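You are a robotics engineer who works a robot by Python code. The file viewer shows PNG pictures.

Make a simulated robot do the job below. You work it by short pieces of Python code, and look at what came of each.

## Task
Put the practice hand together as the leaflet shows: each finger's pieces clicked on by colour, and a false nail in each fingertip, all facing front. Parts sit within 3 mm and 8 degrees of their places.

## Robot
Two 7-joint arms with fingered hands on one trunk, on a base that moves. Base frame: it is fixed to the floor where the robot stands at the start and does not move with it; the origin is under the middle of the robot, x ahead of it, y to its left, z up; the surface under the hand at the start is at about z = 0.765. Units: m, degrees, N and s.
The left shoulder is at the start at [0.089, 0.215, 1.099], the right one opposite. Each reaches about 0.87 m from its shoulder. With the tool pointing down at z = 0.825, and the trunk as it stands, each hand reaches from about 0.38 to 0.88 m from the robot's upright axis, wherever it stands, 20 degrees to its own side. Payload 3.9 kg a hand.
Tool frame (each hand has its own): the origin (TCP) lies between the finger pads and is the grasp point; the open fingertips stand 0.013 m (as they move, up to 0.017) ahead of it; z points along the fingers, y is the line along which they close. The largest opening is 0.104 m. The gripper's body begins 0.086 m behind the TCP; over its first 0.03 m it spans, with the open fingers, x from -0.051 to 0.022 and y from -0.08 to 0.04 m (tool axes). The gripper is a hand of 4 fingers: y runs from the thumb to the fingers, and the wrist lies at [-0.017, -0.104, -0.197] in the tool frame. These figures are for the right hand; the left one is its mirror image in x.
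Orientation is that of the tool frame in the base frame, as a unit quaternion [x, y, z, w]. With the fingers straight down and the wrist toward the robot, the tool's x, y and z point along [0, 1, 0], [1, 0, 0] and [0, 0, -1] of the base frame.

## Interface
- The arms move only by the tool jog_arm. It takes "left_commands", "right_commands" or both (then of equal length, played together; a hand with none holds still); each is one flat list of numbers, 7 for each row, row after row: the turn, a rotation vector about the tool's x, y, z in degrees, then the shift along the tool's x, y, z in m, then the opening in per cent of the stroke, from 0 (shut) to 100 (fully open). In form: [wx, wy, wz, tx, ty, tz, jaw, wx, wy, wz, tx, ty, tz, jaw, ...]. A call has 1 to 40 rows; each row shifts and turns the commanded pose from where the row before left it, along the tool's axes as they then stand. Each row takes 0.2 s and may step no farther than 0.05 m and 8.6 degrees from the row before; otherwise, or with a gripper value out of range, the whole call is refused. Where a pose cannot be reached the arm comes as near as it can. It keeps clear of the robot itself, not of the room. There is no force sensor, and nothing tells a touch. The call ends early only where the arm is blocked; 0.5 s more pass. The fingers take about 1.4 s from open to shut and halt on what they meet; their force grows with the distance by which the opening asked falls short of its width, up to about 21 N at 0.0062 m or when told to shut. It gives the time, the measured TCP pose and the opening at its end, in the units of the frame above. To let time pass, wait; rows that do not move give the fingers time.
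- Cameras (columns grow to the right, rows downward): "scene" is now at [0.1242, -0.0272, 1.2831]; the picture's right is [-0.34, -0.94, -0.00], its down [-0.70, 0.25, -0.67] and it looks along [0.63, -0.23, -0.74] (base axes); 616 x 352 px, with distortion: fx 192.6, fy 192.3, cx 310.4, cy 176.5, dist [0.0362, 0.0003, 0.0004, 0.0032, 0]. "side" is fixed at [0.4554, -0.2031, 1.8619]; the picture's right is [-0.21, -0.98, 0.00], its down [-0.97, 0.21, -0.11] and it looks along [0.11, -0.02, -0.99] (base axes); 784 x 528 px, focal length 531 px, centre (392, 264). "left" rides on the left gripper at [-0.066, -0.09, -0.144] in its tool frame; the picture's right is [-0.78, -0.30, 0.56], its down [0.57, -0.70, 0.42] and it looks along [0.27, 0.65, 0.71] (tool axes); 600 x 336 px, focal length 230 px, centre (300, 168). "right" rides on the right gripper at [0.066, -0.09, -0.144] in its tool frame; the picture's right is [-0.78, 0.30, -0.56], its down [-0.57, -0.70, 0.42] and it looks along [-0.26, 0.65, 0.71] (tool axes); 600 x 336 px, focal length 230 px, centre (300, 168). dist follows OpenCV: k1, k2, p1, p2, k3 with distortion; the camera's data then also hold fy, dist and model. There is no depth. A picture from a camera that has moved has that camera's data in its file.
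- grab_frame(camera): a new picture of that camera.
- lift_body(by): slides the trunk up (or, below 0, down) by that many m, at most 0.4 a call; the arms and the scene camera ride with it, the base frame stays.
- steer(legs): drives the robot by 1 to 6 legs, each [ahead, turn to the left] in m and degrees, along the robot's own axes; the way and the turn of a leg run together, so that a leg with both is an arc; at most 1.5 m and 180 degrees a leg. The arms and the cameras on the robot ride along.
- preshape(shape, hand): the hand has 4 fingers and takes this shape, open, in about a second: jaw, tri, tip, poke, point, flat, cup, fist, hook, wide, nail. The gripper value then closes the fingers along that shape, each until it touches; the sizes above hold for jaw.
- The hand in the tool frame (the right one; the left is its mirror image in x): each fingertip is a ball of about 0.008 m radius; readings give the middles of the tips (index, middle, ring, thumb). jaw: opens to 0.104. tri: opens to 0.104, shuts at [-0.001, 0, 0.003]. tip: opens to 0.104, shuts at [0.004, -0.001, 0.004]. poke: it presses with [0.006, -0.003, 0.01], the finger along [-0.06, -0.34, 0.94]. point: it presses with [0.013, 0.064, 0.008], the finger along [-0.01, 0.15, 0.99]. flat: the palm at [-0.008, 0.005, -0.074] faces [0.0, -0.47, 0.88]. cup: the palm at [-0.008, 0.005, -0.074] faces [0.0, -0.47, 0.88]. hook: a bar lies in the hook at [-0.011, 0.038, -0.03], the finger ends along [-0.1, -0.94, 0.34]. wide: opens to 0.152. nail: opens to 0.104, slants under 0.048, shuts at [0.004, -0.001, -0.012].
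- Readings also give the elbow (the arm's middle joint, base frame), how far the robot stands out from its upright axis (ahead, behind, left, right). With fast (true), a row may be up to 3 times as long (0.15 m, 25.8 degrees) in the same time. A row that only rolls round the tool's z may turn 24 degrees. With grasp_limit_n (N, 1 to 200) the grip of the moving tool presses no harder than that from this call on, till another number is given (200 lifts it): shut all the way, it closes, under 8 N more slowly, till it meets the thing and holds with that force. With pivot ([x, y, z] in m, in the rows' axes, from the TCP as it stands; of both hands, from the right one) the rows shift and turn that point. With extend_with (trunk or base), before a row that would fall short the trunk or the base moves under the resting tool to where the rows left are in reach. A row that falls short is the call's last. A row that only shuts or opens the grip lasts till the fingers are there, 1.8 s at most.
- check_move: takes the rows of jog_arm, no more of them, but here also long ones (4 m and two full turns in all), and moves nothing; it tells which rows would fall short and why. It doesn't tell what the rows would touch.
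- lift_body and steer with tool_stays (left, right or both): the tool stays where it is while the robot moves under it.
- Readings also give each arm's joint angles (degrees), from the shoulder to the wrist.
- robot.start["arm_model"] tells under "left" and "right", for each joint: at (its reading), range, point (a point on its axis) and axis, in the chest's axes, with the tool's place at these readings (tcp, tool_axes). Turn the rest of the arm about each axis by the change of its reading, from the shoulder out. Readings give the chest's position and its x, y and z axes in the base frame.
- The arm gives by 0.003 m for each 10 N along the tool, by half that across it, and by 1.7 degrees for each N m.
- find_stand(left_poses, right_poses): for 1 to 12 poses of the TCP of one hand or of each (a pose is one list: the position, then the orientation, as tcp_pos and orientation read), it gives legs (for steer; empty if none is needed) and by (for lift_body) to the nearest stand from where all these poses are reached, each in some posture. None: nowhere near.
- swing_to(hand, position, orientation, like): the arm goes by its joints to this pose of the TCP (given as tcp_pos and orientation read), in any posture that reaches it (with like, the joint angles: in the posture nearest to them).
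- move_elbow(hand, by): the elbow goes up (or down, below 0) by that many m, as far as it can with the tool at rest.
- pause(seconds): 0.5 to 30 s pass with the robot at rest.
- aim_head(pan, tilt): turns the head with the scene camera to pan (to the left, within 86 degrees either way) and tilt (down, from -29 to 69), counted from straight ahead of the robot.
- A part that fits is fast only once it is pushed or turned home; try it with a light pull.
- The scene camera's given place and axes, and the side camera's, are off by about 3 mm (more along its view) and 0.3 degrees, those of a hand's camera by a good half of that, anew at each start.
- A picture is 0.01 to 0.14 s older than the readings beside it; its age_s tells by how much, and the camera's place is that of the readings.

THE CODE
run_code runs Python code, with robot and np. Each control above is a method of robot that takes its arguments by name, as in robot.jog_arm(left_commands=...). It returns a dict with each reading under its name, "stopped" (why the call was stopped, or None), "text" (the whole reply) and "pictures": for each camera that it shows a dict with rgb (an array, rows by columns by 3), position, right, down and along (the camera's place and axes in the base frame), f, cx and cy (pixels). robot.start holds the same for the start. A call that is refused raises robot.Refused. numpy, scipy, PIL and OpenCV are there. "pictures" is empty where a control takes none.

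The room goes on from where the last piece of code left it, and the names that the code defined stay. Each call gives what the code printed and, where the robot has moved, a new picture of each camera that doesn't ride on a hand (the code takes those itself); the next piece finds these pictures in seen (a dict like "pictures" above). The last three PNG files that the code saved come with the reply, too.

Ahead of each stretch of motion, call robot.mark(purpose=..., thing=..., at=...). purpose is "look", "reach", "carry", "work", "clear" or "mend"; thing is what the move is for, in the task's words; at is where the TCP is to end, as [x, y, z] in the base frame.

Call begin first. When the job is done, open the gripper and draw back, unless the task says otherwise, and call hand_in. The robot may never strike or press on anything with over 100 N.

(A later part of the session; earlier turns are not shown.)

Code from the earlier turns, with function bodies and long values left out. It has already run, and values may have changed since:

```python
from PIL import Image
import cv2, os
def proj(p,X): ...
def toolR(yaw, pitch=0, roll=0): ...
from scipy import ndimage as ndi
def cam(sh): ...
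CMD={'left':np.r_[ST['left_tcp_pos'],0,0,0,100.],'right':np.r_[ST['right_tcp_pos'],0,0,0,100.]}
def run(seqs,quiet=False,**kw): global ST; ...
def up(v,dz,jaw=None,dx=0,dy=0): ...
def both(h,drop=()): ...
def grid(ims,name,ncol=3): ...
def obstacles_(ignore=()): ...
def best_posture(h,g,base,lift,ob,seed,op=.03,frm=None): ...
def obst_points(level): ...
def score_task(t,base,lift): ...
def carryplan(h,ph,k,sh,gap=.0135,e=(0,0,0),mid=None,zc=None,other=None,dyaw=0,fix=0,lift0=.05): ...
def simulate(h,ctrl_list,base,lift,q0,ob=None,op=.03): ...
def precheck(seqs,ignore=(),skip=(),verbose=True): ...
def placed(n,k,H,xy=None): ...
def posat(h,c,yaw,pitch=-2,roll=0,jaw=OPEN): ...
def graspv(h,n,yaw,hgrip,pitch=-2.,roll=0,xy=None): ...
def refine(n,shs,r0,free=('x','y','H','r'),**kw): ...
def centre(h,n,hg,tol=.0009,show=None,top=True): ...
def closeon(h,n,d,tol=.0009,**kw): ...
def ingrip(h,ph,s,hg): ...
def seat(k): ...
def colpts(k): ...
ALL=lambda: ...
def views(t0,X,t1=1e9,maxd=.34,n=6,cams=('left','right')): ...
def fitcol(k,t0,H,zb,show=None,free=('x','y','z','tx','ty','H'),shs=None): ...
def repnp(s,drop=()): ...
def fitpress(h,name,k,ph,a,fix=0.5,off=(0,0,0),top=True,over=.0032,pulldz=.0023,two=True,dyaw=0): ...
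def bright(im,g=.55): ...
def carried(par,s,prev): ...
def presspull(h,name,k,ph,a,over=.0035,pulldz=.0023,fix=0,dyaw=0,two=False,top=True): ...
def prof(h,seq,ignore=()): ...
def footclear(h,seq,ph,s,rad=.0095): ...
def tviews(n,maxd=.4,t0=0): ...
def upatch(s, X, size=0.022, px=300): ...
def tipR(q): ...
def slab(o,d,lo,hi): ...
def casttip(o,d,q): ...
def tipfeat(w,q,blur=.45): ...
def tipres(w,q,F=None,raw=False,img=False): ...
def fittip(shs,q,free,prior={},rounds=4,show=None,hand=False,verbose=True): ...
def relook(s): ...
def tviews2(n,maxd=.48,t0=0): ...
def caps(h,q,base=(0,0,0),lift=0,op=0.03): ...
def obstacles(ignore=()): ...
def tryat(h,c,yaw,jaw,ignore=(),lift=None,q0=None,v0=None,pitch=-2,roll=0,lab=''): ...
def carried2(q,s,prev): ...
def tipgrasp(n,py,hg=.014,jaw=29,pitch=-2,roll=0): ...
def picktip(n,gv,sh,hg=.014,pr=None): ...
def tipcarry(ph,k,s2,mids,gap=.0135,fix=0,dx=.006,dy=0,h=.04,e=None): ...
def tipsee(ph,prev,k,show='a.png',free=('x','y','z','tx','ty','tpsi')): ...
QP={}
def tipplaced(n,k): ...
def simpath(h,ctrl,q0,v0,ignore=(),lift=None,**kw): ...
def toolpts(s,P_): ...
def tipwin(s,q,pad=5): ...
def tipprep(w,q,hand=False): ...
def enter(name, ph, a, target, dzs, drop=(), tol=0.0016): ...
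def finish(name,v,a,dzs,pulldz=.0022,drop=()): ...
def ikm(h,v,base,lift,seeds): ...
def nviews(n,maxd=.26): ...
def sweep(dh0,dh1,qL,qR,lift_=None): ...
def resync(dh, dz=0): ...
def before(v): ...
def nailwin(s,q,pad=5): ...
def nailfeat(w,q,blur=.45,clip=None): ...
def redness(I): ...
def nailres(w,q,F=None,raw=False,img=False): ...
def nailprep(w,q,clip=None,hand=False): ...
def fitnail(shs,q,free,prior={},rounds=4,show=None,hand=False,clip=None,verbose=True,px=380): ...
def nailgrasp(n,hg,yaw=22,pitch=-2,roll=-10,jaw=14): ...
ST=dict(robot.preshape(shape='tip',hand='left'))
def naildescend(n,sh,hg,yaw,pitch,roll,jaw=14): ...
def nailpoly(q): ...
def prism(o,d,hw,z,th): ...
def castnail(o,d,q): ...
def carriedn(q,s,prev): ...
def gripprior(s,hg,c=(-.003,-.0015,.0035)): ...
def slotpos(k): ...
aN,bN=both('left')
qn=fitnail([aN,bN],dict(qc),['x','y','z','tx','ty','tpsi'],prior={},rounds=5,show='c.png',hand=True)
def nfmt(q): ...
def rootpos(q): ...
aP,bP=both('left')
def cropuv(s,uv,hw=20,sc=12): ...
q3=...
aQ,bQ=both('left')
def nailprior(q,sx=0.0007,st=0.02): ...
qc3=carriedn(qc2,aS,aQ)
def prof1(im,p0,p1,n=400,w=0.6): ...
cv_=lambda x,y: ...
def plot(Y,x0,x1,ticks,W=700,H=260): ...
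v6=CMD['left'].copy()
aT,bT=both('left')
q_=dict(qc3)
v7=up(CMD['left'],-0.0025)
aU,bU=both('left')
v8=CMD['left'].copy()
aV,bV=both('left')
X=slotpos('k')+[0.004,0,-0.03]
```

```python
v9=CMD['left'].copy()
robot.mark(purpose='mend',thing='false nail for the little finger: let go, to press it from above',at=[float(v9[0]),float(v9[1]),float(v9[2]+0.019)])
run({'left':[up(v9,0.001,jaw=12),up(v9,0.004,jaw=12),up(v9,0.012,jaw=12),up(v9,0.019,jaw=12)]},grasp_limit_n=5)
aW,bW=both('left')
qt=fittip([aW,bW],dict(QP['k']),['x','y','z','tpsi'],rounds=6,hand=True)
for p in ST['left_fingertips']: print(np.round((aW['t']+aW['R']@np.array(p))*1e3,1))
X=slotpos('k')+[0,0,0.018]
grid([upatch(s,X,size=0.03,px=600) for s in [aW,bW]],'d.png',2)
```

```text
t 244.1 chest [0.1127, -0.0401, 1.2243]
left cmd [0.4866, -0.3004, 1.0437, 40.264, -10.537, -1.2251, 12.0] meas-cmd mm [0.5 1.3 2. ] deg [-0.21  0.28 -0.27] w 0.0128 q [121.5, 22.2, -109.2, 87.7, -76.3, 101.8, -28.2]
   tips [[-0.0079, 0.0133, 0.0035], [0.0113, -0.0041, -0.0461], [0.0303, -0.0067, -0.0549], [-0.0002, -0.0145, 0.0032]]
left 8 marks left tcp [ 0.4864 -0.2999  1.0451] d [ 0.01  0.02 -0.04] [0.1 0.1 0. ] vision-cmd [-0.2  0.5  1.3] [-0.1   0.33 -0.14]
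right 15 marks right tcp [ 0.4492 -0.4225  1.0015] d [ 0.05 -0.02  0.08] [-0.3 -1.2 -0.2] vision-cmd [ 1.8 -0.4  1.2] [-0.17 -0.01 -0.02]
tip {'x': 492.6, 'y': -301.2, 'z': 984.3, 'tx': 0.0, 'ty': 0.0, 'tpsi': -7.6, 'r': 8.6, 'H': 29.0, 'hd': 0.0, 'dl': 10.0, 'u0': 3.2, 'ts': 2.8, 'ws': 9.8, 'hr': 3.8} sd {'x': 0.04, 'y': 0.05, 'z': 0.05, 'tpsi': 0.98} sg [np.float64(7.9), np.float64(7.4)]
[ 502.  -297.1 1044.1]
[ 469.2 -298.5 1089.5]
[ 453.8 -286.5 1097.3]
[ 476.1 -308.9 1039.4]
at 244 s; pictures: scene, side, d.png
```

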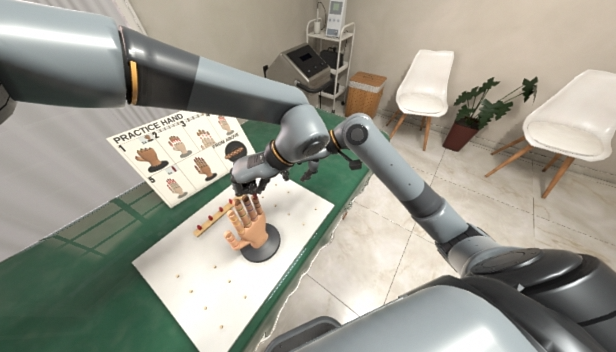

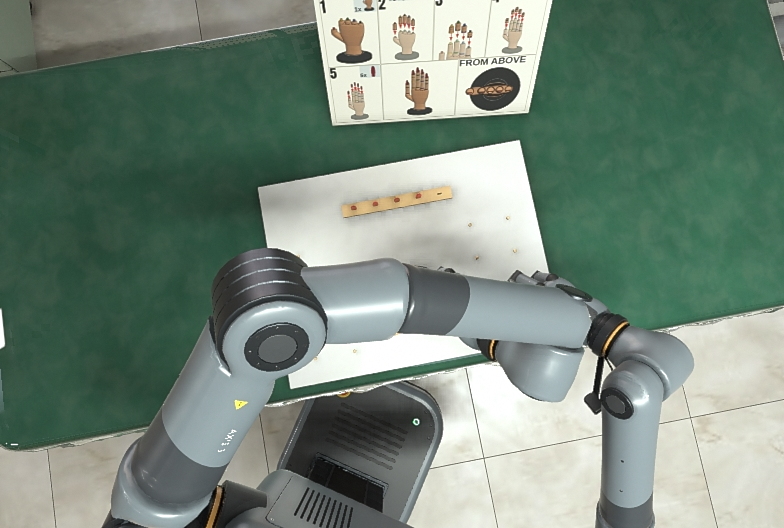

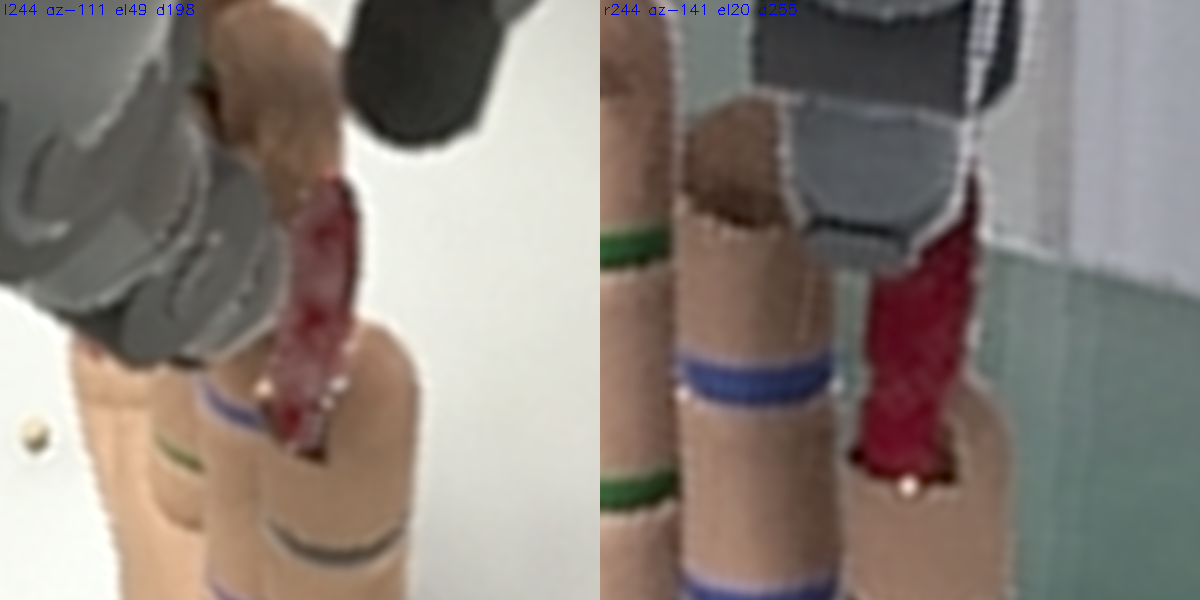

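```python
q_=dict(qc3); q_.update(x=0.4875,y=-0.3005,z=1.0085,ty=0.12,tx=0.03,tpsi=-0.1)
q6=fitnail([aW,bW],q_,['x','y','z','tx','ty','tpsi'],prior={},rounds=6,hand=True,clip=slotpos('k')[2],show='c.png')
print(rootpos(q6))
aW2,bW2=both('left')
def zoom(s,X,hw=14,sc=20,nn=False):
    u=np.ravel(proj(cam(s),X)); im=np.array(s['p']['rgb']); u0,v0=int(round(u[0])),int(round(u[1]))
    return cv2.resize(np.array(bright(im[v0-hw:v0+hw,u0-hw:u0+hw],0.7)),None,fx=sc,fy=sc,interpolation=cv2.INTER_NEAREST if nn else cv2.INTER_CUBIC)
X=slotpos('k')+[0.002,0,0.0]
Image.fromarray(np.vstack([np.hstack([zoom(s,X,sc=14) for s in ss]) for ss in [[aT,aW,aW2],[bT,bW,bW2]]])).save('d.png')
```

```text
nail {'x': 487.7, 'y': -301.4, 'z': 1008.5, 'tx': 4.1, 'ty': 7.7, 'tpsi': -2.3} sd {'x': 0.12, 'y': 0.12, 'z': 0.15, 'tx': 0.4, 'ty': 0.3, 'tpsi': 0.83} sg [14.0, 7.9]
[ 0.487  -0.3011  1.0034]
left 8 marks left tcp [ 0.4864 -0.2999  1.0451] d [ 0.02  0.02 -0.03] [0.1 0.1 0. ] vision-cmd [-0.2  0.5  1.3] [-0.1   0.33 -0.15]
right 15 marks right tcp [ 0.4491 -0.4225  1.0017] d [0.07 0.   0.08] [-0.4 -1.2 -0.4] vision-cmd [ 1.7 -0.5  1.4] [-0.17 -0.03 -0.03]
at 244 s; pictures: c.png, d.png
```

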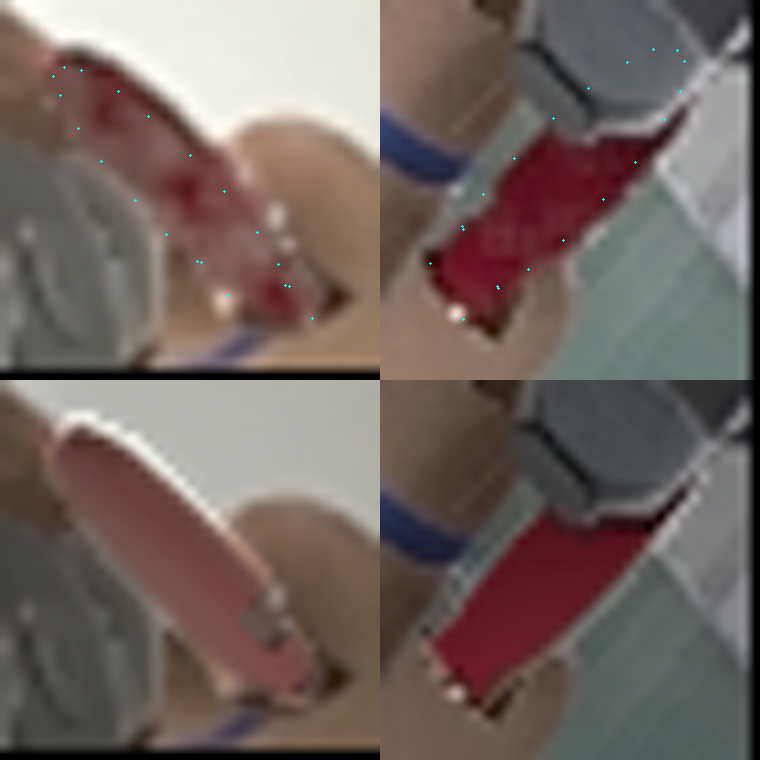

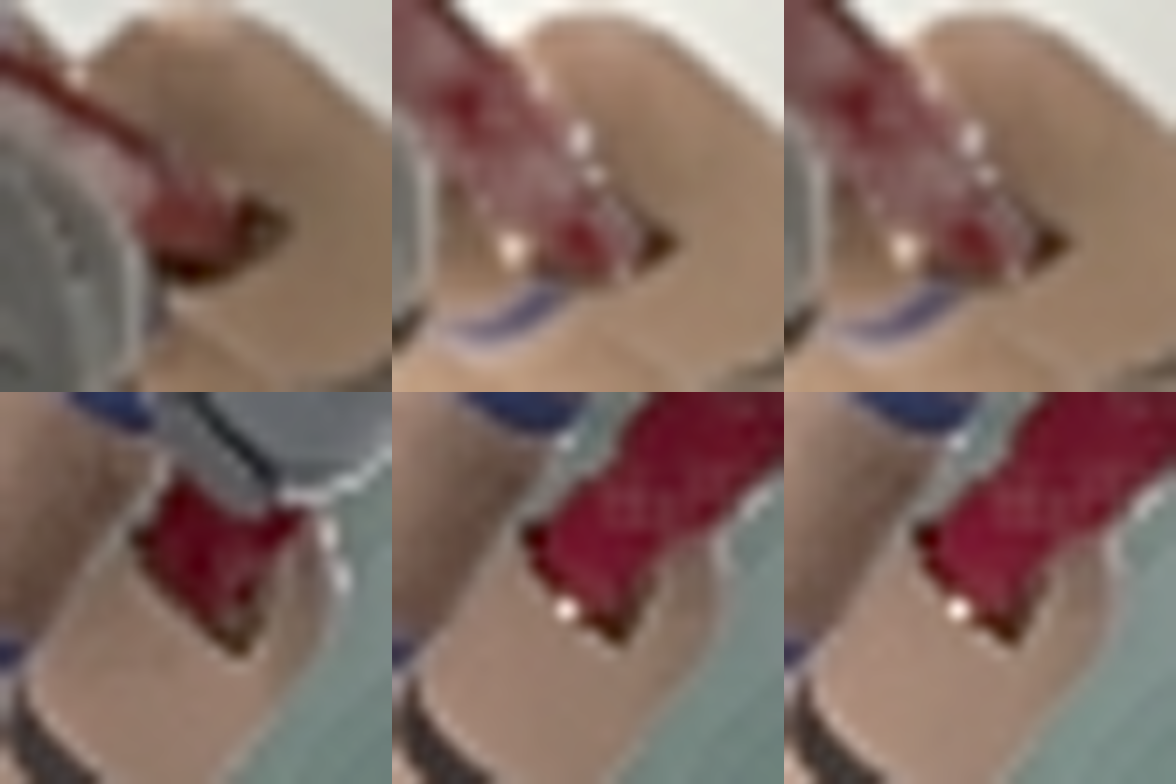

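```python
def npt(q,h): return np.array([q['x'],q['y'],q['z']])+tipR(q)[:,2]*h
gN=aN['R'].T@(npt(qn,0.0235)-aN['t']); print('grip point in tool',np.round(gN*1e3,1), 'nail axes in tool',np.round(aN['R'].T@tipR(qn),2))
tgt=npt(q6,0.0235); print(tgt); tgt[0]-=0.0010
yaw,pit,rol=32,-9,-1
Rt=toolR(yaw,pit,rol)
p=tgt-Rt@gN-np.array([-0.0005,0.0005,0.0015])
vg=np.array([*p,yaw,pit,rol,16]); print(vg)
c0=CMD['left'].copy()
rows=[c0+(vg-c0)*np.array([.6,.6,.1,.6,.6,.6,1]),c0+(vg-c0)*np.array([1,1,.5,1,1,1,1]),vg]
prof('left',rows)
robot.mark(purpose='mend',thing='false nail for the little finger: take it again',at=[float(x) for x in vg[:3]])
run({'left':rows})
aX,bX=both('left')
q7=fitnail([aX,bX],dict(q6),['x','y','z','tx','ty'],prior=nailprior(q6),rounds=3,hand=True,clip=slotpos('k')[2])
print('nail - grip point mm',np.round((npt(q7,0.0235)-(aX['t']+aX['R']@gN))*1e3,1))
X=slotpos('k')+[0,0,0.018]
grid([upatch(s,X,size=0.03,px=600) for s in [aX,bX]],'d.png',2)
```

```text
grip point in tool [-2.6  0.8  3.9] nail axes in tool [[ 0.68 -0.73 -0.03]
 [-0.71 -0.67  0.19]
 [-0.16 -0.11 -0.98]]
[ 0.4908 -0.3031  1.0317]
[ 0.4877 -0.3021  1.0339 32.     -9.     -1.     16.    ]
10:i3 11:i3 10:i3 | joint margin 14
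t 245.3 chest [0.1127, -0.0399, 1.2243]
left cmd [0.4877, -0.3021, 1.0339, 32.0, -9.0, -1.0, 16.0] meas-cmd mm [1.4 0.3 1.7] deg [-0.05 -0.   -0.15] w 0.0168 q [121.7, 24.0, -108.9, 92.1, -80.8, 97.4, -32.1]
   tips [[-0.0079, 0.0153, 0.0048], [0.011, -0.0041, -0.0461], [0.0296, -0.0068, -0.0541], [0.0006, -0.0166, 0.0026]]
left 7 marks left tcp [ 0.4881 -0.302   1.0362] d [ 0.09 -0.1   0.03] [-1.1 -0.6  0.2] vision-cmd [0.4 0.1 2.3] [-0.07  0.12 -0.19]
right 15 marks right tcp [ 0.4491 -0.4223  1.0016] d [0.05 0.01 0.06] [-0.4 -1.3 -0.3] vision-cmd [ 1.7 -0.3  1.3] [-0.2  -0.03 -0.03]
nail {'x': 488.0, 'y': -301.1, 'z': 1008.5, 'tx': 3.3, 'ty': 9.2, 'tpsi': -2.3} sd {'x': 0.14, 'y': 0.15, 'z': 0.14, 'tx': 0.4, 'ty': 0.32} sg [13.7, 9.7]
nail - grip point mm [ 1.   1.1 -0.9]
at 245 s; pictures: scene, side, d.png
```

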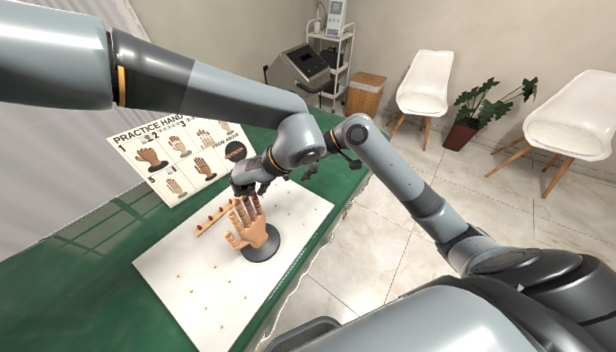

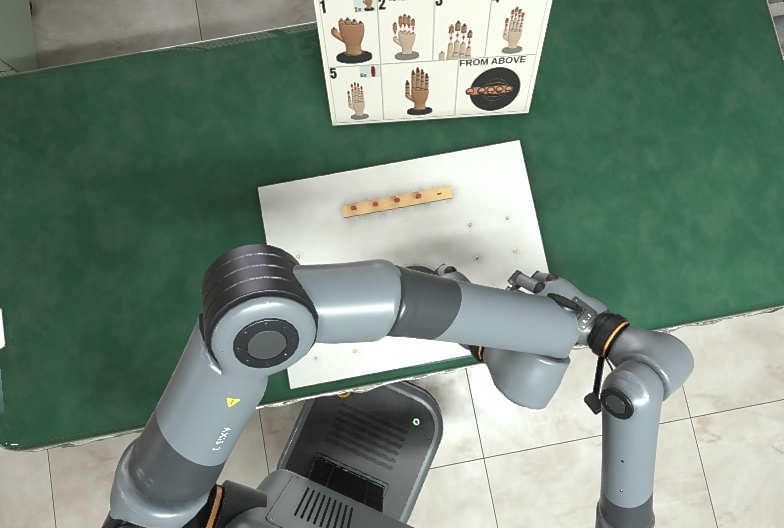

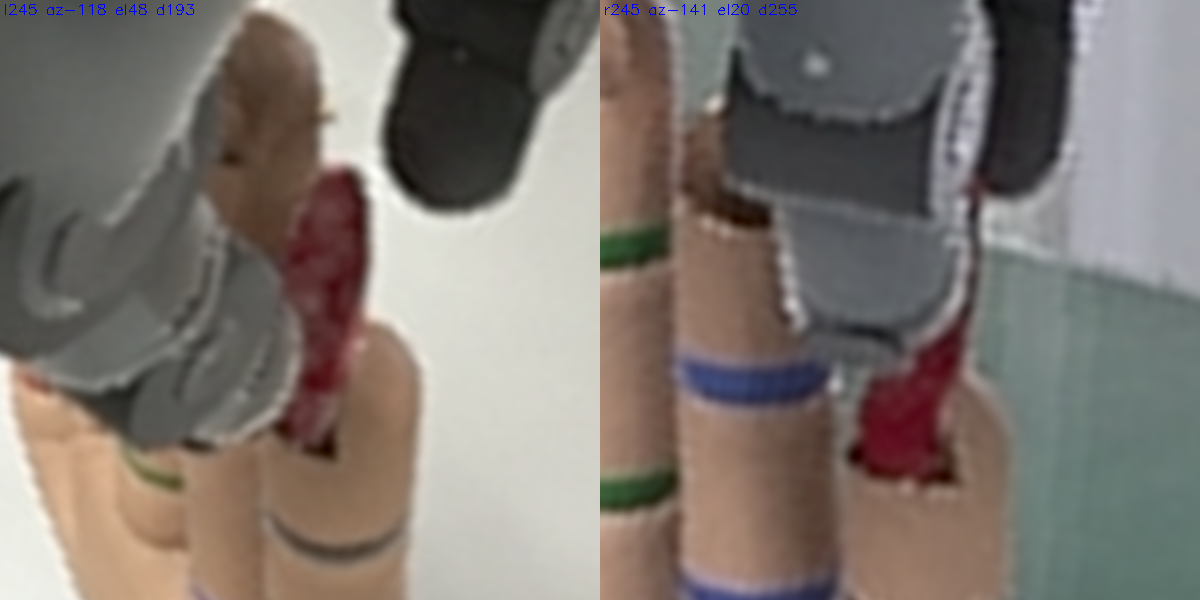

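```python
v=up(CMD['left'],-0.001,dy=0.0007)
run({'left':[v,up(v,0,jaw=0)]},grasp_limit_n=6)
aY,bY=both('left')
q_=dict(q7); q_.update(ty=0.05,x=0.488)
q8=fitnail([aY,bY],q_,['x','y','z','tx','ty','tpsi'],prior={'z':(1.0085,0.001)},rounds=5,hand=True,clip=slotpos('k')[2],show='c.png')
print(rootpos(q8))
for p in ST['left_fingertips']: print(np.round((aY['t']+aY['R']@np.array(p))*1e3,1))
X=slotpos('k')+[0,0,0.010]
grid([upatch(s,X,size=0.02,px=600) for s in [aY,bY]],'d.png',2)
```

```text
t 246.7 chest [0.1127, -0.0399, 1.2243]
left cmd [0.4877, -0.3014, 1.0329, 32.0, -9.0, -1.0, 0.0] meas-cmd mm [0.8 0.9 1.9] deg [-0.05 -0.   -0.15] w 0.0 q [121.5, 24.1, -109.0, 92.3, -80.9, 97.3, -32.0]
   tips [[-0.0068, 0.0036, 0.0043], [0.0115, -0.0027, -0.0485], [0.0296, -0.0072, -0.0562], [0.0007, -0.0088, 0.0027]]
left 8 marks left tcp [ 0.4877 -0.3003  1.035 ] d [-0.03  0.07  0.01] [ 0.4  0.4 -0.3] vision-cmd [-0.   1.1  2.1] [-0.11  0.02 -0.25]
right 15 marks right tcp [ 0.4491 -0.4223  1.0016] d [ 0.06 -0.    0.08] [-0.4 -1.3 -0.2] vision-cmd [ 1.8 -0.3  1.3] [-0.19 -0.02 -0.03]
nail {'x': 485.2, 'y': -303.0, 'z': 1008.5, 'tx': 4.1, 'ty': -0.4, 'tpsi': -3.7} sd {'x': 0.21, 'y': 0.26, 'z': 0.4, 'tx': 1.57, 'ty': 1.33, 'tpsi': 1.72} sg [13.5, 11.4]
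[ 0.4852 -0.3026  1.0033]
[ 494.9 -303.9 1031.5]
[ 472.5 -295.1 1082.3]
[ 458.1 -282.6 1088.9]
[ 480.3 -304.1 1031. ]
at 247 s; pictures: scene, side, c.png, d.png
```

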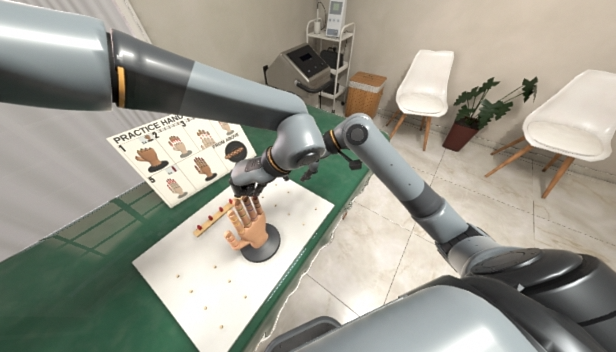

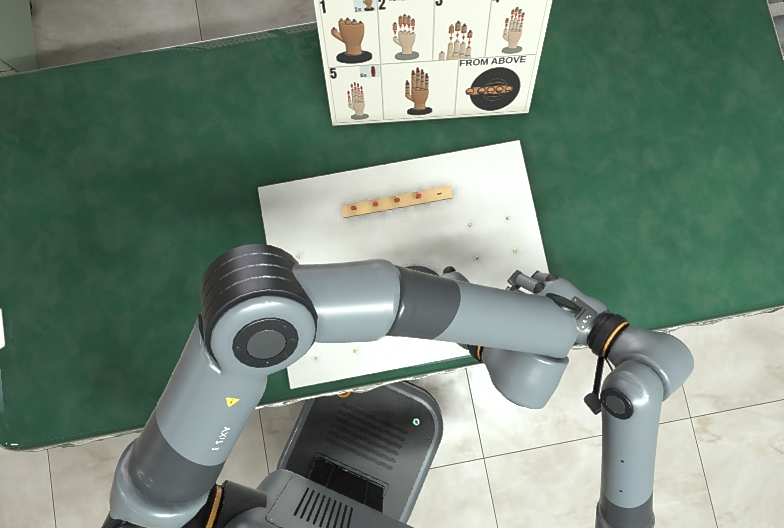

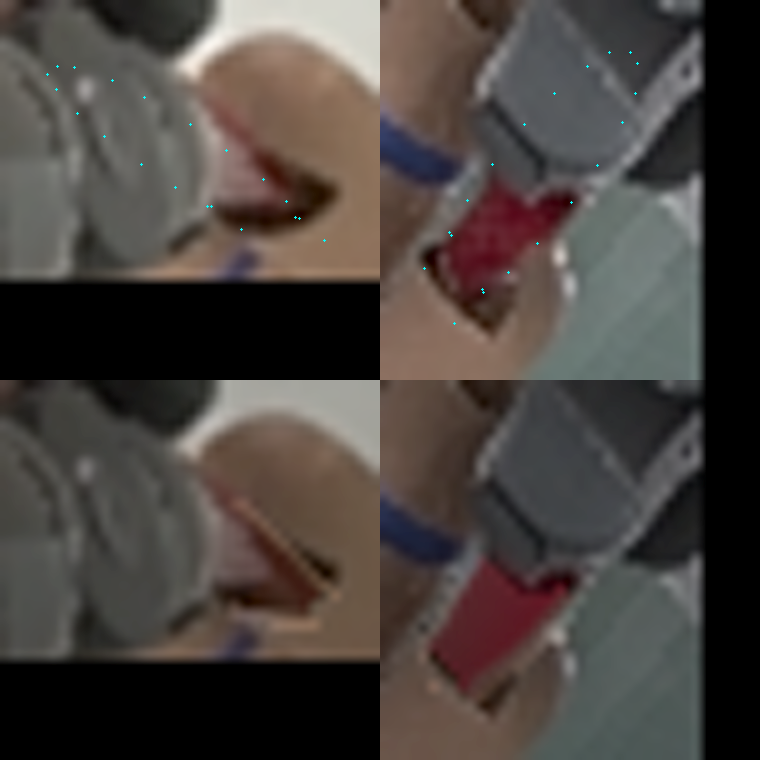

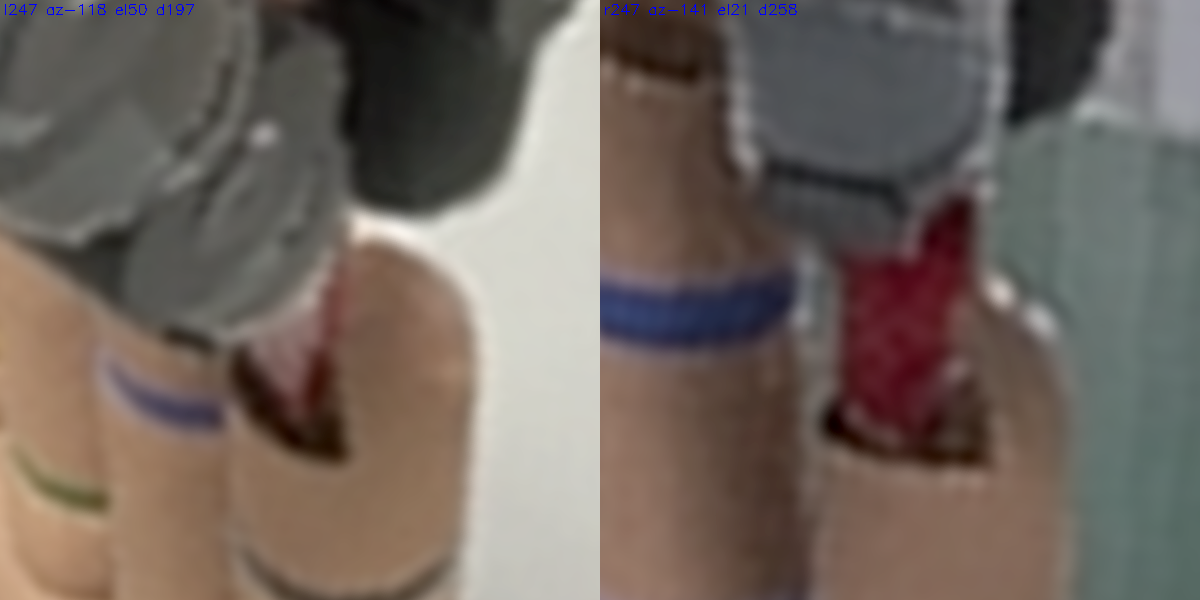

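```python
def nness(s):
    im=np.array(s['p']['rgb']).astype(float); return (im[...,0]-im[...,1])-1.65*(im[...,1]-im[...,2])
def nshow(s,q,hw=18,sc=14,X=None):
    X=npt(q,0.006) if X is None else X
    u=np.ravel(proj(cam(s),X)); u0,v0=int(round(u[0])),int(round(u[1]))
    im=np.array(s['p']['rgb'])[v0-hw:v0+hw,u0-hw:u0+hw]; nn=nness(s)[v0-hw:v0+hw,u0-hw:u0+hw]
    A=cv2.resize(np.array(bright(im,0.7)),None,fx=sc,fy=sc,interpolation=cv2.INTER_CUBIC)
    B_=cv2.cvtColor(cv2.resize(np.clip(60+nn*2,0,255).astype(np.uint8),None,fx=sc,fy=sc,interpolation=cv2.INTER_CUBIC),cv2.COLOR_GRAY2RGB)
    hw_,z_=nailpoly(q)
    for sx,col in [(-1,(0,255,255)),(1,(255,255,0))]:
        P_=np.array([[sx*q['th']/2,w,z] for w,z in zip(hw_,z_)]+[[sx*q['th']/2,-w,z] for w,z in list(zip(hw_,z_))[::-1]])
        U=proj(cam(s),P_@tipR(q).T+npt(q,0)); U=((U-[u0-hw,v0-hw]+0.5)*sc-0.5)
        for I_ in (A,B_): cv2.polylines(I_,[np.round(U).astype(np.int32)],True,col,1)
    return np.vstack([A,B_])
print(nailpoly(q7))
q_=dict(q7); q_.update(x=0.4875,y=-0.3008,z=1.011,tx=0.12,ty=0.05,tpsi=-0.05)
q8=fitnail([aY,bY],q_,['x','y','z','tx','ty','tpsi'],prior={},rounds=5,hand=True,show='c.png')
print(rootpos(q8),npt(q8,0.021))
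Image.fromarray(np.hstack([nshow(aY,q8),nshow(bY,q8)])).save('d.png')
```

```text
(array([0.0041, 0.0041, 0.0045, 0.0054, 0.0058, 0.0058, 0.0053, 0.0041, 0.003 , 0.0008]), array([-0.0053, -0.    ,  0.    ,  0.004 ,  0.009 ,  0.015 ,  0.02  ,  0.025 ,  0.028 ,  0.03  ]))
nail {'x': 485.8, 'y': -302.1, 'z': 1009.0, 'tx': 2.2, 'ty': 4.6, 'tpsi': -6.6} sd {'x': 0.25, 'y': 0.26, 'z': 0.25, 'tx': 1.85, 'ty': 1.81, 'tpsi': 1.86} sg [21.2, 11.5]
[ 0.4854 -0.3019  1.0038] [ 0.4875 -0.3029  1.0299]
at 247 s; pictures: c.png, d.png
```

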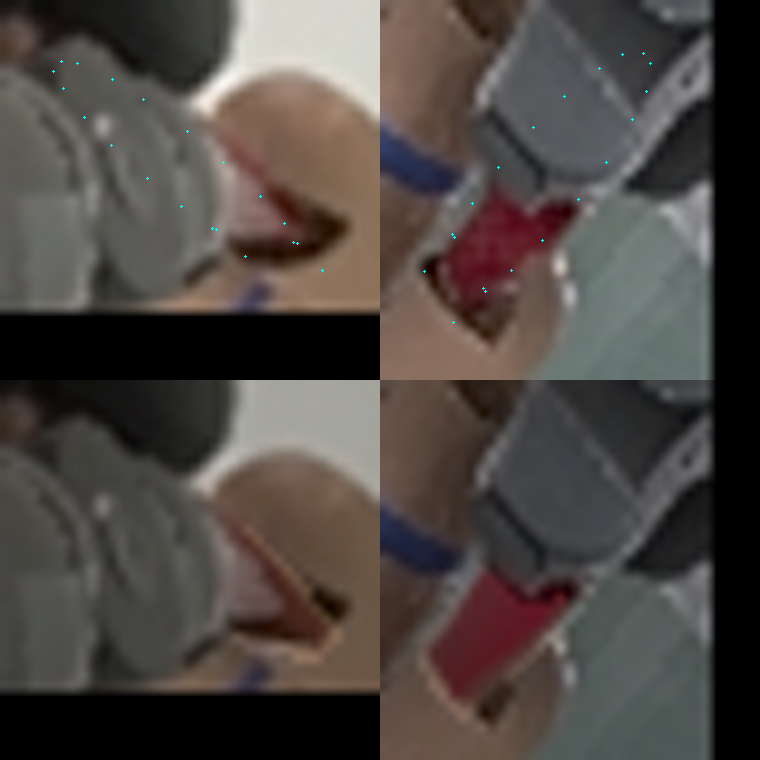

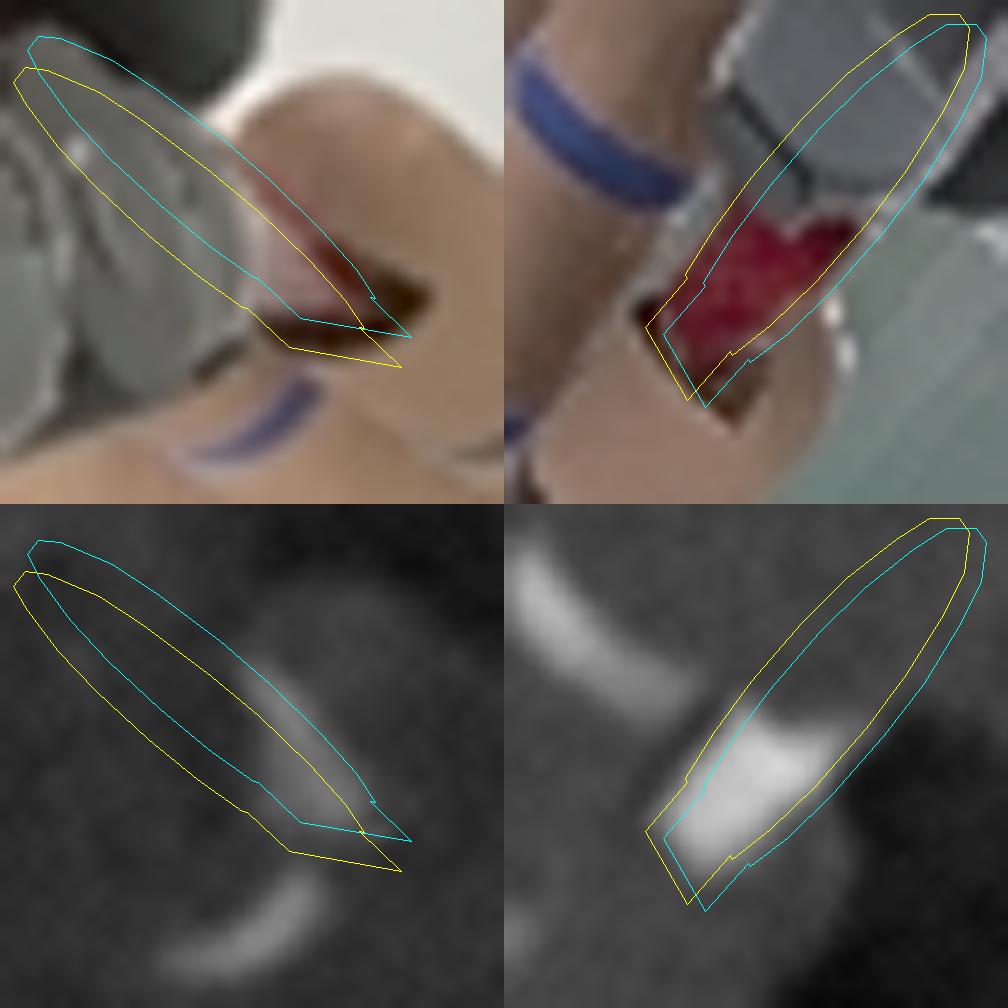

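```python
def nail_faces(q):
    hw_,z_=nailpoly(q); Rq=tipR(q); o=npt(q,0); t=q['th']/2
    out=[[w,z] for w,z in zip(hw_,z_)]+[[-w,z] for w,z in list(zip(hw_,z_))[::-1]]
    out=np.array(out)
    F=[np.c_[np.full(len(out),sx*t),out]@Rq.T+o for sx in (-1,1)]
    return F,Rq
def nrender(W,q,S=8):
    F,Rq=nail_faces(q); c=W['c']; n=W['n']
    U=[(proj(c,f)-W['o']+0.5)*S-0.5 for f in F]
    P4=lambda u:np.round(u*16).astype(np.int32)
    allm=np.zeros((n*S,n*S),np.uint8); hull=cv2.convexHull(P4(np.vstack(U)))
    cv2.fillPoly(allm,[P4(U[0])],255,cv2.LINE_AA,4); cv2.fillPoly(allm,[P4(U[1])],255,cv2.LINE_AA,4)
    for i in range(len(U[0])):
        j=(i+1)%len(U[0]); cv2.fillConvexPoly(allm,P4(np.array([U[0][i],U[0][j],U[1][j],U[1][i]])),255,cv2.LINE_AA,4)
    near=0 if np.dot(W['pos']-npt(q,0),Rq[:,0])<0 else 1
    fm=np.zeros_like(allm); cv2.fillPoly(fm,[P4(U[near])],255,cv2.LINE_AA,4)
    dn=lambda m:cv2.resize(m.astype(np.float32)/255,(n,n),interpolation=cv2.INTER_AREA)
    a_,f_=dn(allm),dn(fm)
    return f_,np.clip(a_-f_,0,1)
def nwin(s,q,hw=22,clip=None,occ=True):
    c=cam(s); u=np.ravel(proj(c,npt(q,0.010))); o=np.round(u).astype(int)-hw; n=2*hw
    im=np.array(s['p']['rgb']).astype(float); H_,W_=im.shape[:2]
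    sub=im[o[1]:o[1]+n,o[0]:o[0]+n]
    N_=(sub[...,0]-sub[...,1])-1.65*(sub[...,1]-sub[...,2])
    W=dict(c=c,o=o,n=n,N=N_,pos=np.array(s['p']['position']),sub=sub,s=s)
    f_,e_=nrender(W,q); near=ndi.binary_dilation(f_+e_>0.3,iterations=4)
    blue=ndi.binary_dilation((sub[...,2]-sub[...,0]>4)&(sub[...,2]-sub[...,1]>8),iterations=2)
    W['use']=near&~blue
    return W
def nocc(W,q,zlo,zhi):
    # mask out pixels whose nearest nail height lies outside zlo..zhi (hidden parts)
    hs=np.linspace(-0.012,0.036,97); U=proj(W['c'],np.array([npt(q,h) for h in hs]))-W['o']
    yy,xx=np.mgrid[:W['n'],:W['n']]; d=(xx[...,None]-U[:,0])**2+(yy[...,None]-U[:,1])**2
    h=hs[d.argmin(2)]; return (h>=zlo)&(h<=zhi)
def nres(W,q,img=False,sg=0.95):
    f_,e_=nrender(W,q); vis_=W['vis']
    B_=[ndi.gaussian_filter(x*vis_,sg) for x in (f_,e_)]
    yy,xx=np.mgrid[:W['n'],:W['n']]/W['n']-0.5
    if W['flat']: B_=[B_[0]+B_[1]]
    A=np.stack(B_+[np.ones_like(xx),xx,yy],-1); m=W['m']
    reg=np.zeros((2,A.shape[-1])); reg[0,-2]=reg[1,-1]=0.3
    co=np.linalg.lstsq(np.vstack([A[m],reg]),np.r_[W['N'][m],0,0],rcond=None)[0]
    if img: return A@co,co
    return (A[m]@co-W['N'][m])/W['sig']
def greymask(W,q):
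    sub=W['sub']; sat=(sub[...,0]-sub[...,1])/(sub.sum(2)+30)*3
    return sat<0.07
def fitn(shs,q,free,prior={},zlo=-0.012,zhi=0.036,show=None,polys={},verbose=True,sg=0.95):
    q=dict(q); Ws=[nwin(s,q) for s in shs]
    for i,W in enumerate(Ws):
        W['flat']=abs(np.dot(tipR(q)[:,0],(W['pos']-npt(q,0))/np.linalg.norm(W['pos']-npt(q,0))))>0.55
        W['sig']=6.0 if W['flat'] else 4.0
        oc=occluder(W,q); W['vis']=1-oc
        W['m']=W['use']&nocc(W,q,zlo,zhi)&~ndi.binary_dilation(oc>0.5,iterations=1)
    sc_={k:(0.0003 if k in 'xyz' else 0.02) for k in free}
    def f(x):
        qq={**q,**{k:q0_[k]+x[i]*sc_[k] for i,k in enumerate(free)}}
        return np.concatenate([nres(W,qq,sg=sg) for W in Ws]+[[2.5*(qq[k]-m)/sd for k,(m,sd) in prior.items() if k in free]]+[[2.5*(npt(qq,g[0])[j]-g[1][j])/g[2][j] for j in range(3)] for g in [prior.get('_pt')] if g is not None])
    pr_=prior; prior={k:v for k,v in pr_.items() if k!='_pt'}
    def f(x):
        qq={**q,**{k:q0_[k]+x[i]*sc_[k] for i,k in enumerate(free)}}
        r=[nres(W,qq,sg=sg) for W in Ws]+[[2.5*(qq[k]-m)/sd for k,(m,sd) in prior.items() if k in free]]
        if '_pt' in pr_: h,P_,sd=pr_['_pt']; r.append(2.5*(npt(qq,h)-P_)/np.array(sd))
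        return np.concatenate(r)
    q0_=dict(q); x=np.zeros(len(free))
    for it in range(14):
        r=f(x); J=np.stack([(f(x+e)-f(x-e))/2 for e in np.eye(len(free))*0.7],1)/0.7
        dx=-np.linalg.solve(J.T@J+0.3*np.eye(len(x)),J.T@r); dx*=min(1,3/np.abs(dx).max()); x=x+dx
        if np.abs(dx).max()<0.03: break
    q.update({k:q0_[k]+x[i]*sc_[k] for i,k in enumerate(free)})
    sd=np.sqrt(np.diag(np.linalg.inv(J.T@J)))*2.5
    if verbose: print('nail',nfmt(q),'root',np.round(rootpos(q)*1e3,1),'sd',{k:round(float(sd[i]*sc_[k]*(1e3 if k in 'xyz' else 57.3)),2) for i,k in enumerate(free)},'rms',[round(float(np.std(nres(W,q,sg=sg))),2) for W in Ws])
    if show:
        cols=[]
        for W in Ws:
            M,co=nres(W,q,img=True,sg=sg); g=lambda x:cv2.cvtColor(cv2.resize(np.clip(60+x*2,0,255).astype(np.uint8),None,fx=9,fy=9,interpolation=cv2.INTER_NEAREST),cv2.COLOR_GRAY2RGB)
            A=cv2.resize(np.array(bright(W['sub'].astype(np.uint8),0.7)),None,fx=9,fy=9,interpolation=cv2.INTER_CUBIC)
            for F_,col in zip(nail_faces(q)[0],[(0,255,255),(255,255,0)]): cv2.polylines(A,[np.round((proj(W['c'],F_)-W['o']+0.5)*9-0.5).astype(np.int32)],True,col,1)
            cols.append(np.hstack([A,g(np.where(W['m'],W['N'],-30)),g(np.where(W['m'],M,-30))]))
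        Image.fromarray(np.vstack(cols)).save(show)
    return q
def occluder(W,q):
    # grey robot fingers over the upper part of the nail
    sub=W['sub']; sat=(sub[...,0]-sub[...,1])/(sub.mean(2)+10)
    g=(sat<0.10)&(sat>-0.10)&(sub.mean(2)<150)&(sub[...,1]-sub[...,0]<9)
    f_,e_=nrender(W,q); core=(f_+e_>0.9)&nocc(W,q,0.009,0.036)&g
    lab,n=ndi.label(ndi.binary_opening(g,iterations=1))
    keep=np.isin(lab,[l for l in np.unique(lab[core]) if l>0])
    return ndi.binary_dilation(keep,iterations=1).astype(float)
t_=fitn([aN,bN],qn,['x','y','z','tx','ty','tpsi'],show='c.png')
print(nfmt(qn),rootpos(qn))
t_=fitn([aP,bP],q3,['x','y','z','tx','ty','tpsi']); print(nfmt(q3),rootpos(q3))
q_=dict(q7); q_.update(x=0.4875,y=-0.3008,z=1.011,tx=0.12,ty=0.05,tpsi=-0.05)
q8=fitn([aY,bY],q_,['x','y','z','tx','ty','tpsi'],show='d.png')
```

```text
nail {'x': 490.9, 'y': -300.3, 'z': 1021.8, 'tx': -2.5, 'ty': -1.2, 'tpsi': -4.8} root [ 491.  -300.5 1016.6] sd {'x': 0.21, 'y': 0.21, 'z': 0.21, 'tx': 1.6, 'ty': 1.05, 'tpsi': 1.6} rms [1.62, 1.21]
{'x': 490.3, 'y': -301.4, 'z': 1022.4, 'tx': -0.3, 'ty': 2.4, 'tpsi': -5.5} [ 0.4901 -0.3014  1.0172]
nail {'x': 488.0, 'y': -298.7, 'z': 1011.6, 'tx': 0.2, 'ty': -1.1, 'tpsi': 0.8} root [ 488.1 -298.6 1006.4] sd {'x': 0.2, 'y': 0.21, 'z': 0.22, 'tx': 1.37, 'ty': 0.91, 'tpsi': 1.51} rms [1.16, 1.29]
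{'x': 487.5, 'y': -299.8, 'z': 1012.1, 'tx': -0.1, 'ty': 1.2, 'tpsi': -2.8} [ 0.4874 -0.2998  1.0069]
nail {'x': 488.7, 'y': -299.5, 'z': 1010.2, 'tx': -9.6, 'ty': 17.8, 'tpsi': -14.1} root [ 487.1 -300.4 1005.3] sd {'x': 0.42, 'y': 0.34, 'z': 0.4, 'tx': 3.58, 'ty': 3.62, 'tpsi': 2.98} rms [0.93, 0.91]
at 247 s; pictures: c.png, d.png
```

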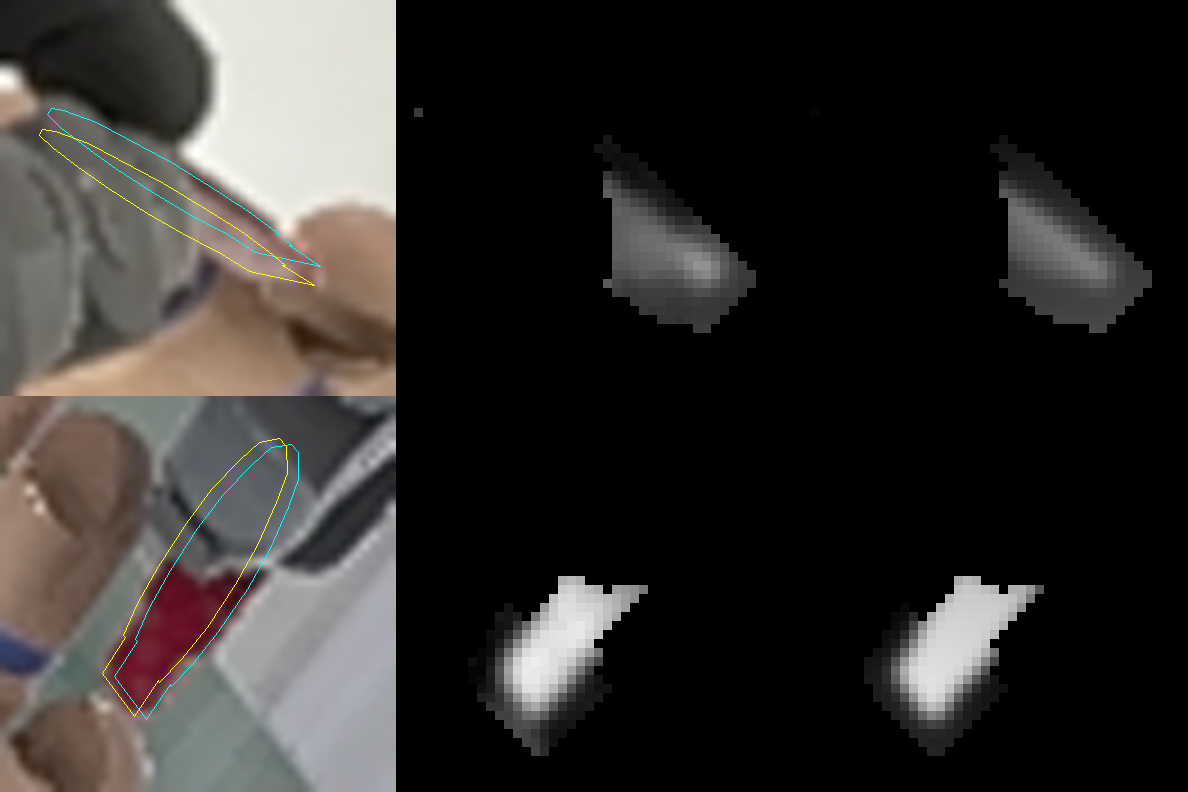

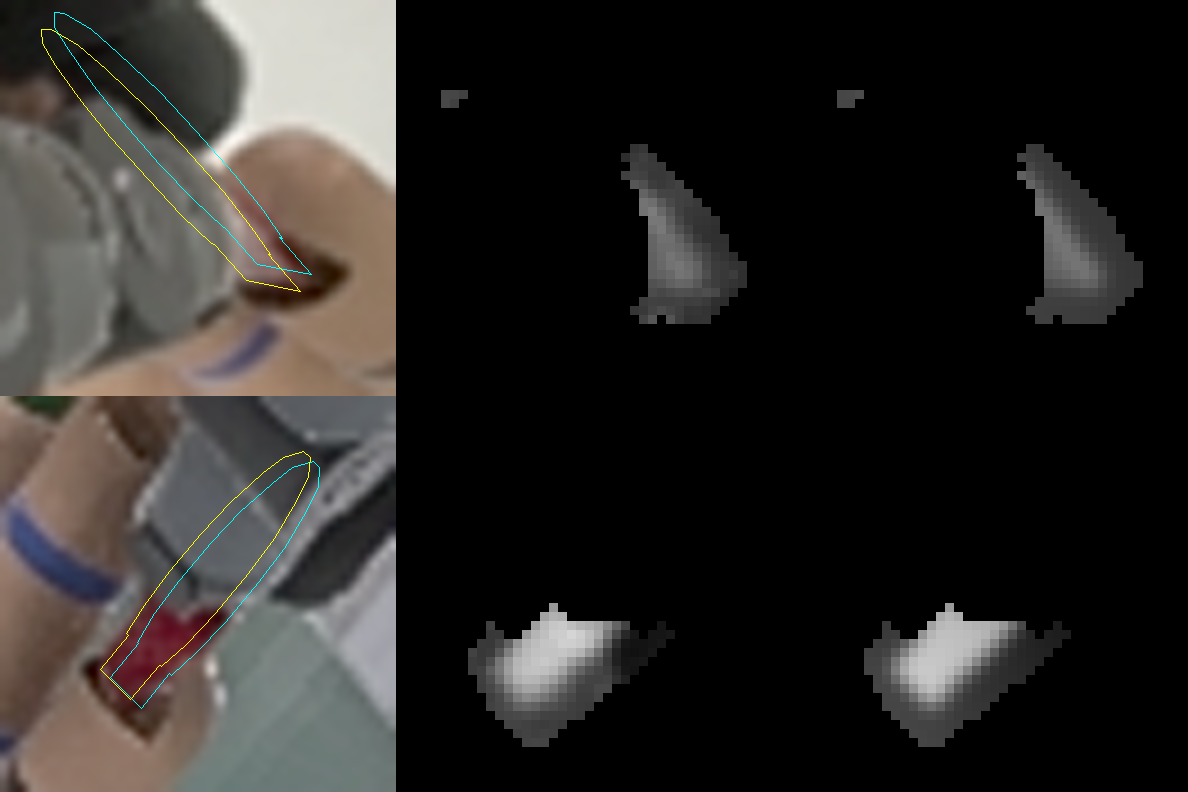

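```python
q8=fitn([aY,bY],q_,['x','y','z','tx','ty','tpsi'],prior={'_pt':(0.021,np.array([0.4892,-0.3027,1.031]),[0.0005,0.0009,0.003]),'tpsi':(np.radians(-2),0.06)},show='d.png')
print(npt(q8,0.021))
qtY=fittip([aY,bY],dict(QP['k']),['x','y','z','tpsi'],rounds=6,hand=True,show='c.png')
qtY=fittip([aY],dict(QP['k']),['tpsi'],rounds=6,hand=True)
qtY=fittip([bY],dict(QP['k']),['tpsi'],rounds=6,hand=True)
qtY=fittip([aQ],dict(QP['k']),['tpsi'],rounds=6,hand=True)
qtY=fittip([bQ],dict(QP['k']),['tpsi'],rounds=6,hand=True)
```

```text
nail {'x': 487.8, 'y': -299.7, 'z': 1010.7, 'tx': 5.8, 'ty': 2.8, 'tpsi': -7.3} root [ 487.6 -299.1 1005.5] sd {'x': 0.34, 'y': 0.32, 'z': 0.35, 'tx': 1.21, 'ty': 1.21, 'tpsi': 2.23} rms [0.89, 1.12]
[ 0.4889 -0.3018  1.0316]
tip {'x': 492.8, 'y': -300.5, 'z': 984.2, 'tx': 0.0, 'ty': 0.0, 'tpsi': -8.3, 'r': 8.6, 'H': 29.0, 'hd': 0.0, 'dl': 10.0, 'u0': 3.2, 'ts': 2.8, 'ws': 9.8, 'hr': 3.8} sd {'x': 0.04, 'y': 0.05, 'z': 0.06, 'tpsi': 0.79} sg [np.float64(5.4), np.float64(8.5)]
tip {'x': 492.7, 'y': -301.2, 'z': 984.6, 'tx': 0.0, 'ty': 0.0, 'tpsi': -12.1, 'r': 8.6, 'H': 29.0, 'hd': 0.0, 'dl': 10.0, 'u0': 3.2, 'ts': 2.8, 'ws': 9.8, 'hr': 3.8} sd {'tpsi': 0.97} sg [np.float64(6.5)]
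tip {'x': 492.7, 'y': -301.2, 'z': 984.6, 'tx': 0.0, 'ty': 0.0, 'tpsi': -10.2, 'r': 8.6, 'H': 29.0, 'hd': 0.0, 'dl': 10.0, 'u0': 3.2, 'ts': 2.8, 'ws': 9.8, 'hr': 3.8} sd {'tpsi': 1.21} sg [np.float64(8.2)]
tip {'x': 492.7, 'y': -301.2, 'z': 984.6, 'tx': 0.0, 'ty': 0.0, 'tpsi': -2.1, 'r': 8.6, 'H': 29.0, 'hd': 0.0, 'dl': 10.0, 'u0': 3.2, 'ts': 2.8, 'ws': 9.8, 'hr': 3.8} sd {'tpsi': 0.67} sg [np.float64(6.5)]
tip {'x': 492.7, 'y': -301.2, 'z': 984.6, 'tx': 0.0, 'ty': 0.0, 'tpsi': -4.3, 'r': 8.6, 'H': 29.0, 'hd': 0.0, 'dl': 10.0, 'u0': 3.2, 'ts': 2.8, 'ws': 9.8, 'hr': 3.8} sd {'tpsi': 1.2} sg [np.float64(8.0)]
at 247 s; pictures: d.png, c.png
```

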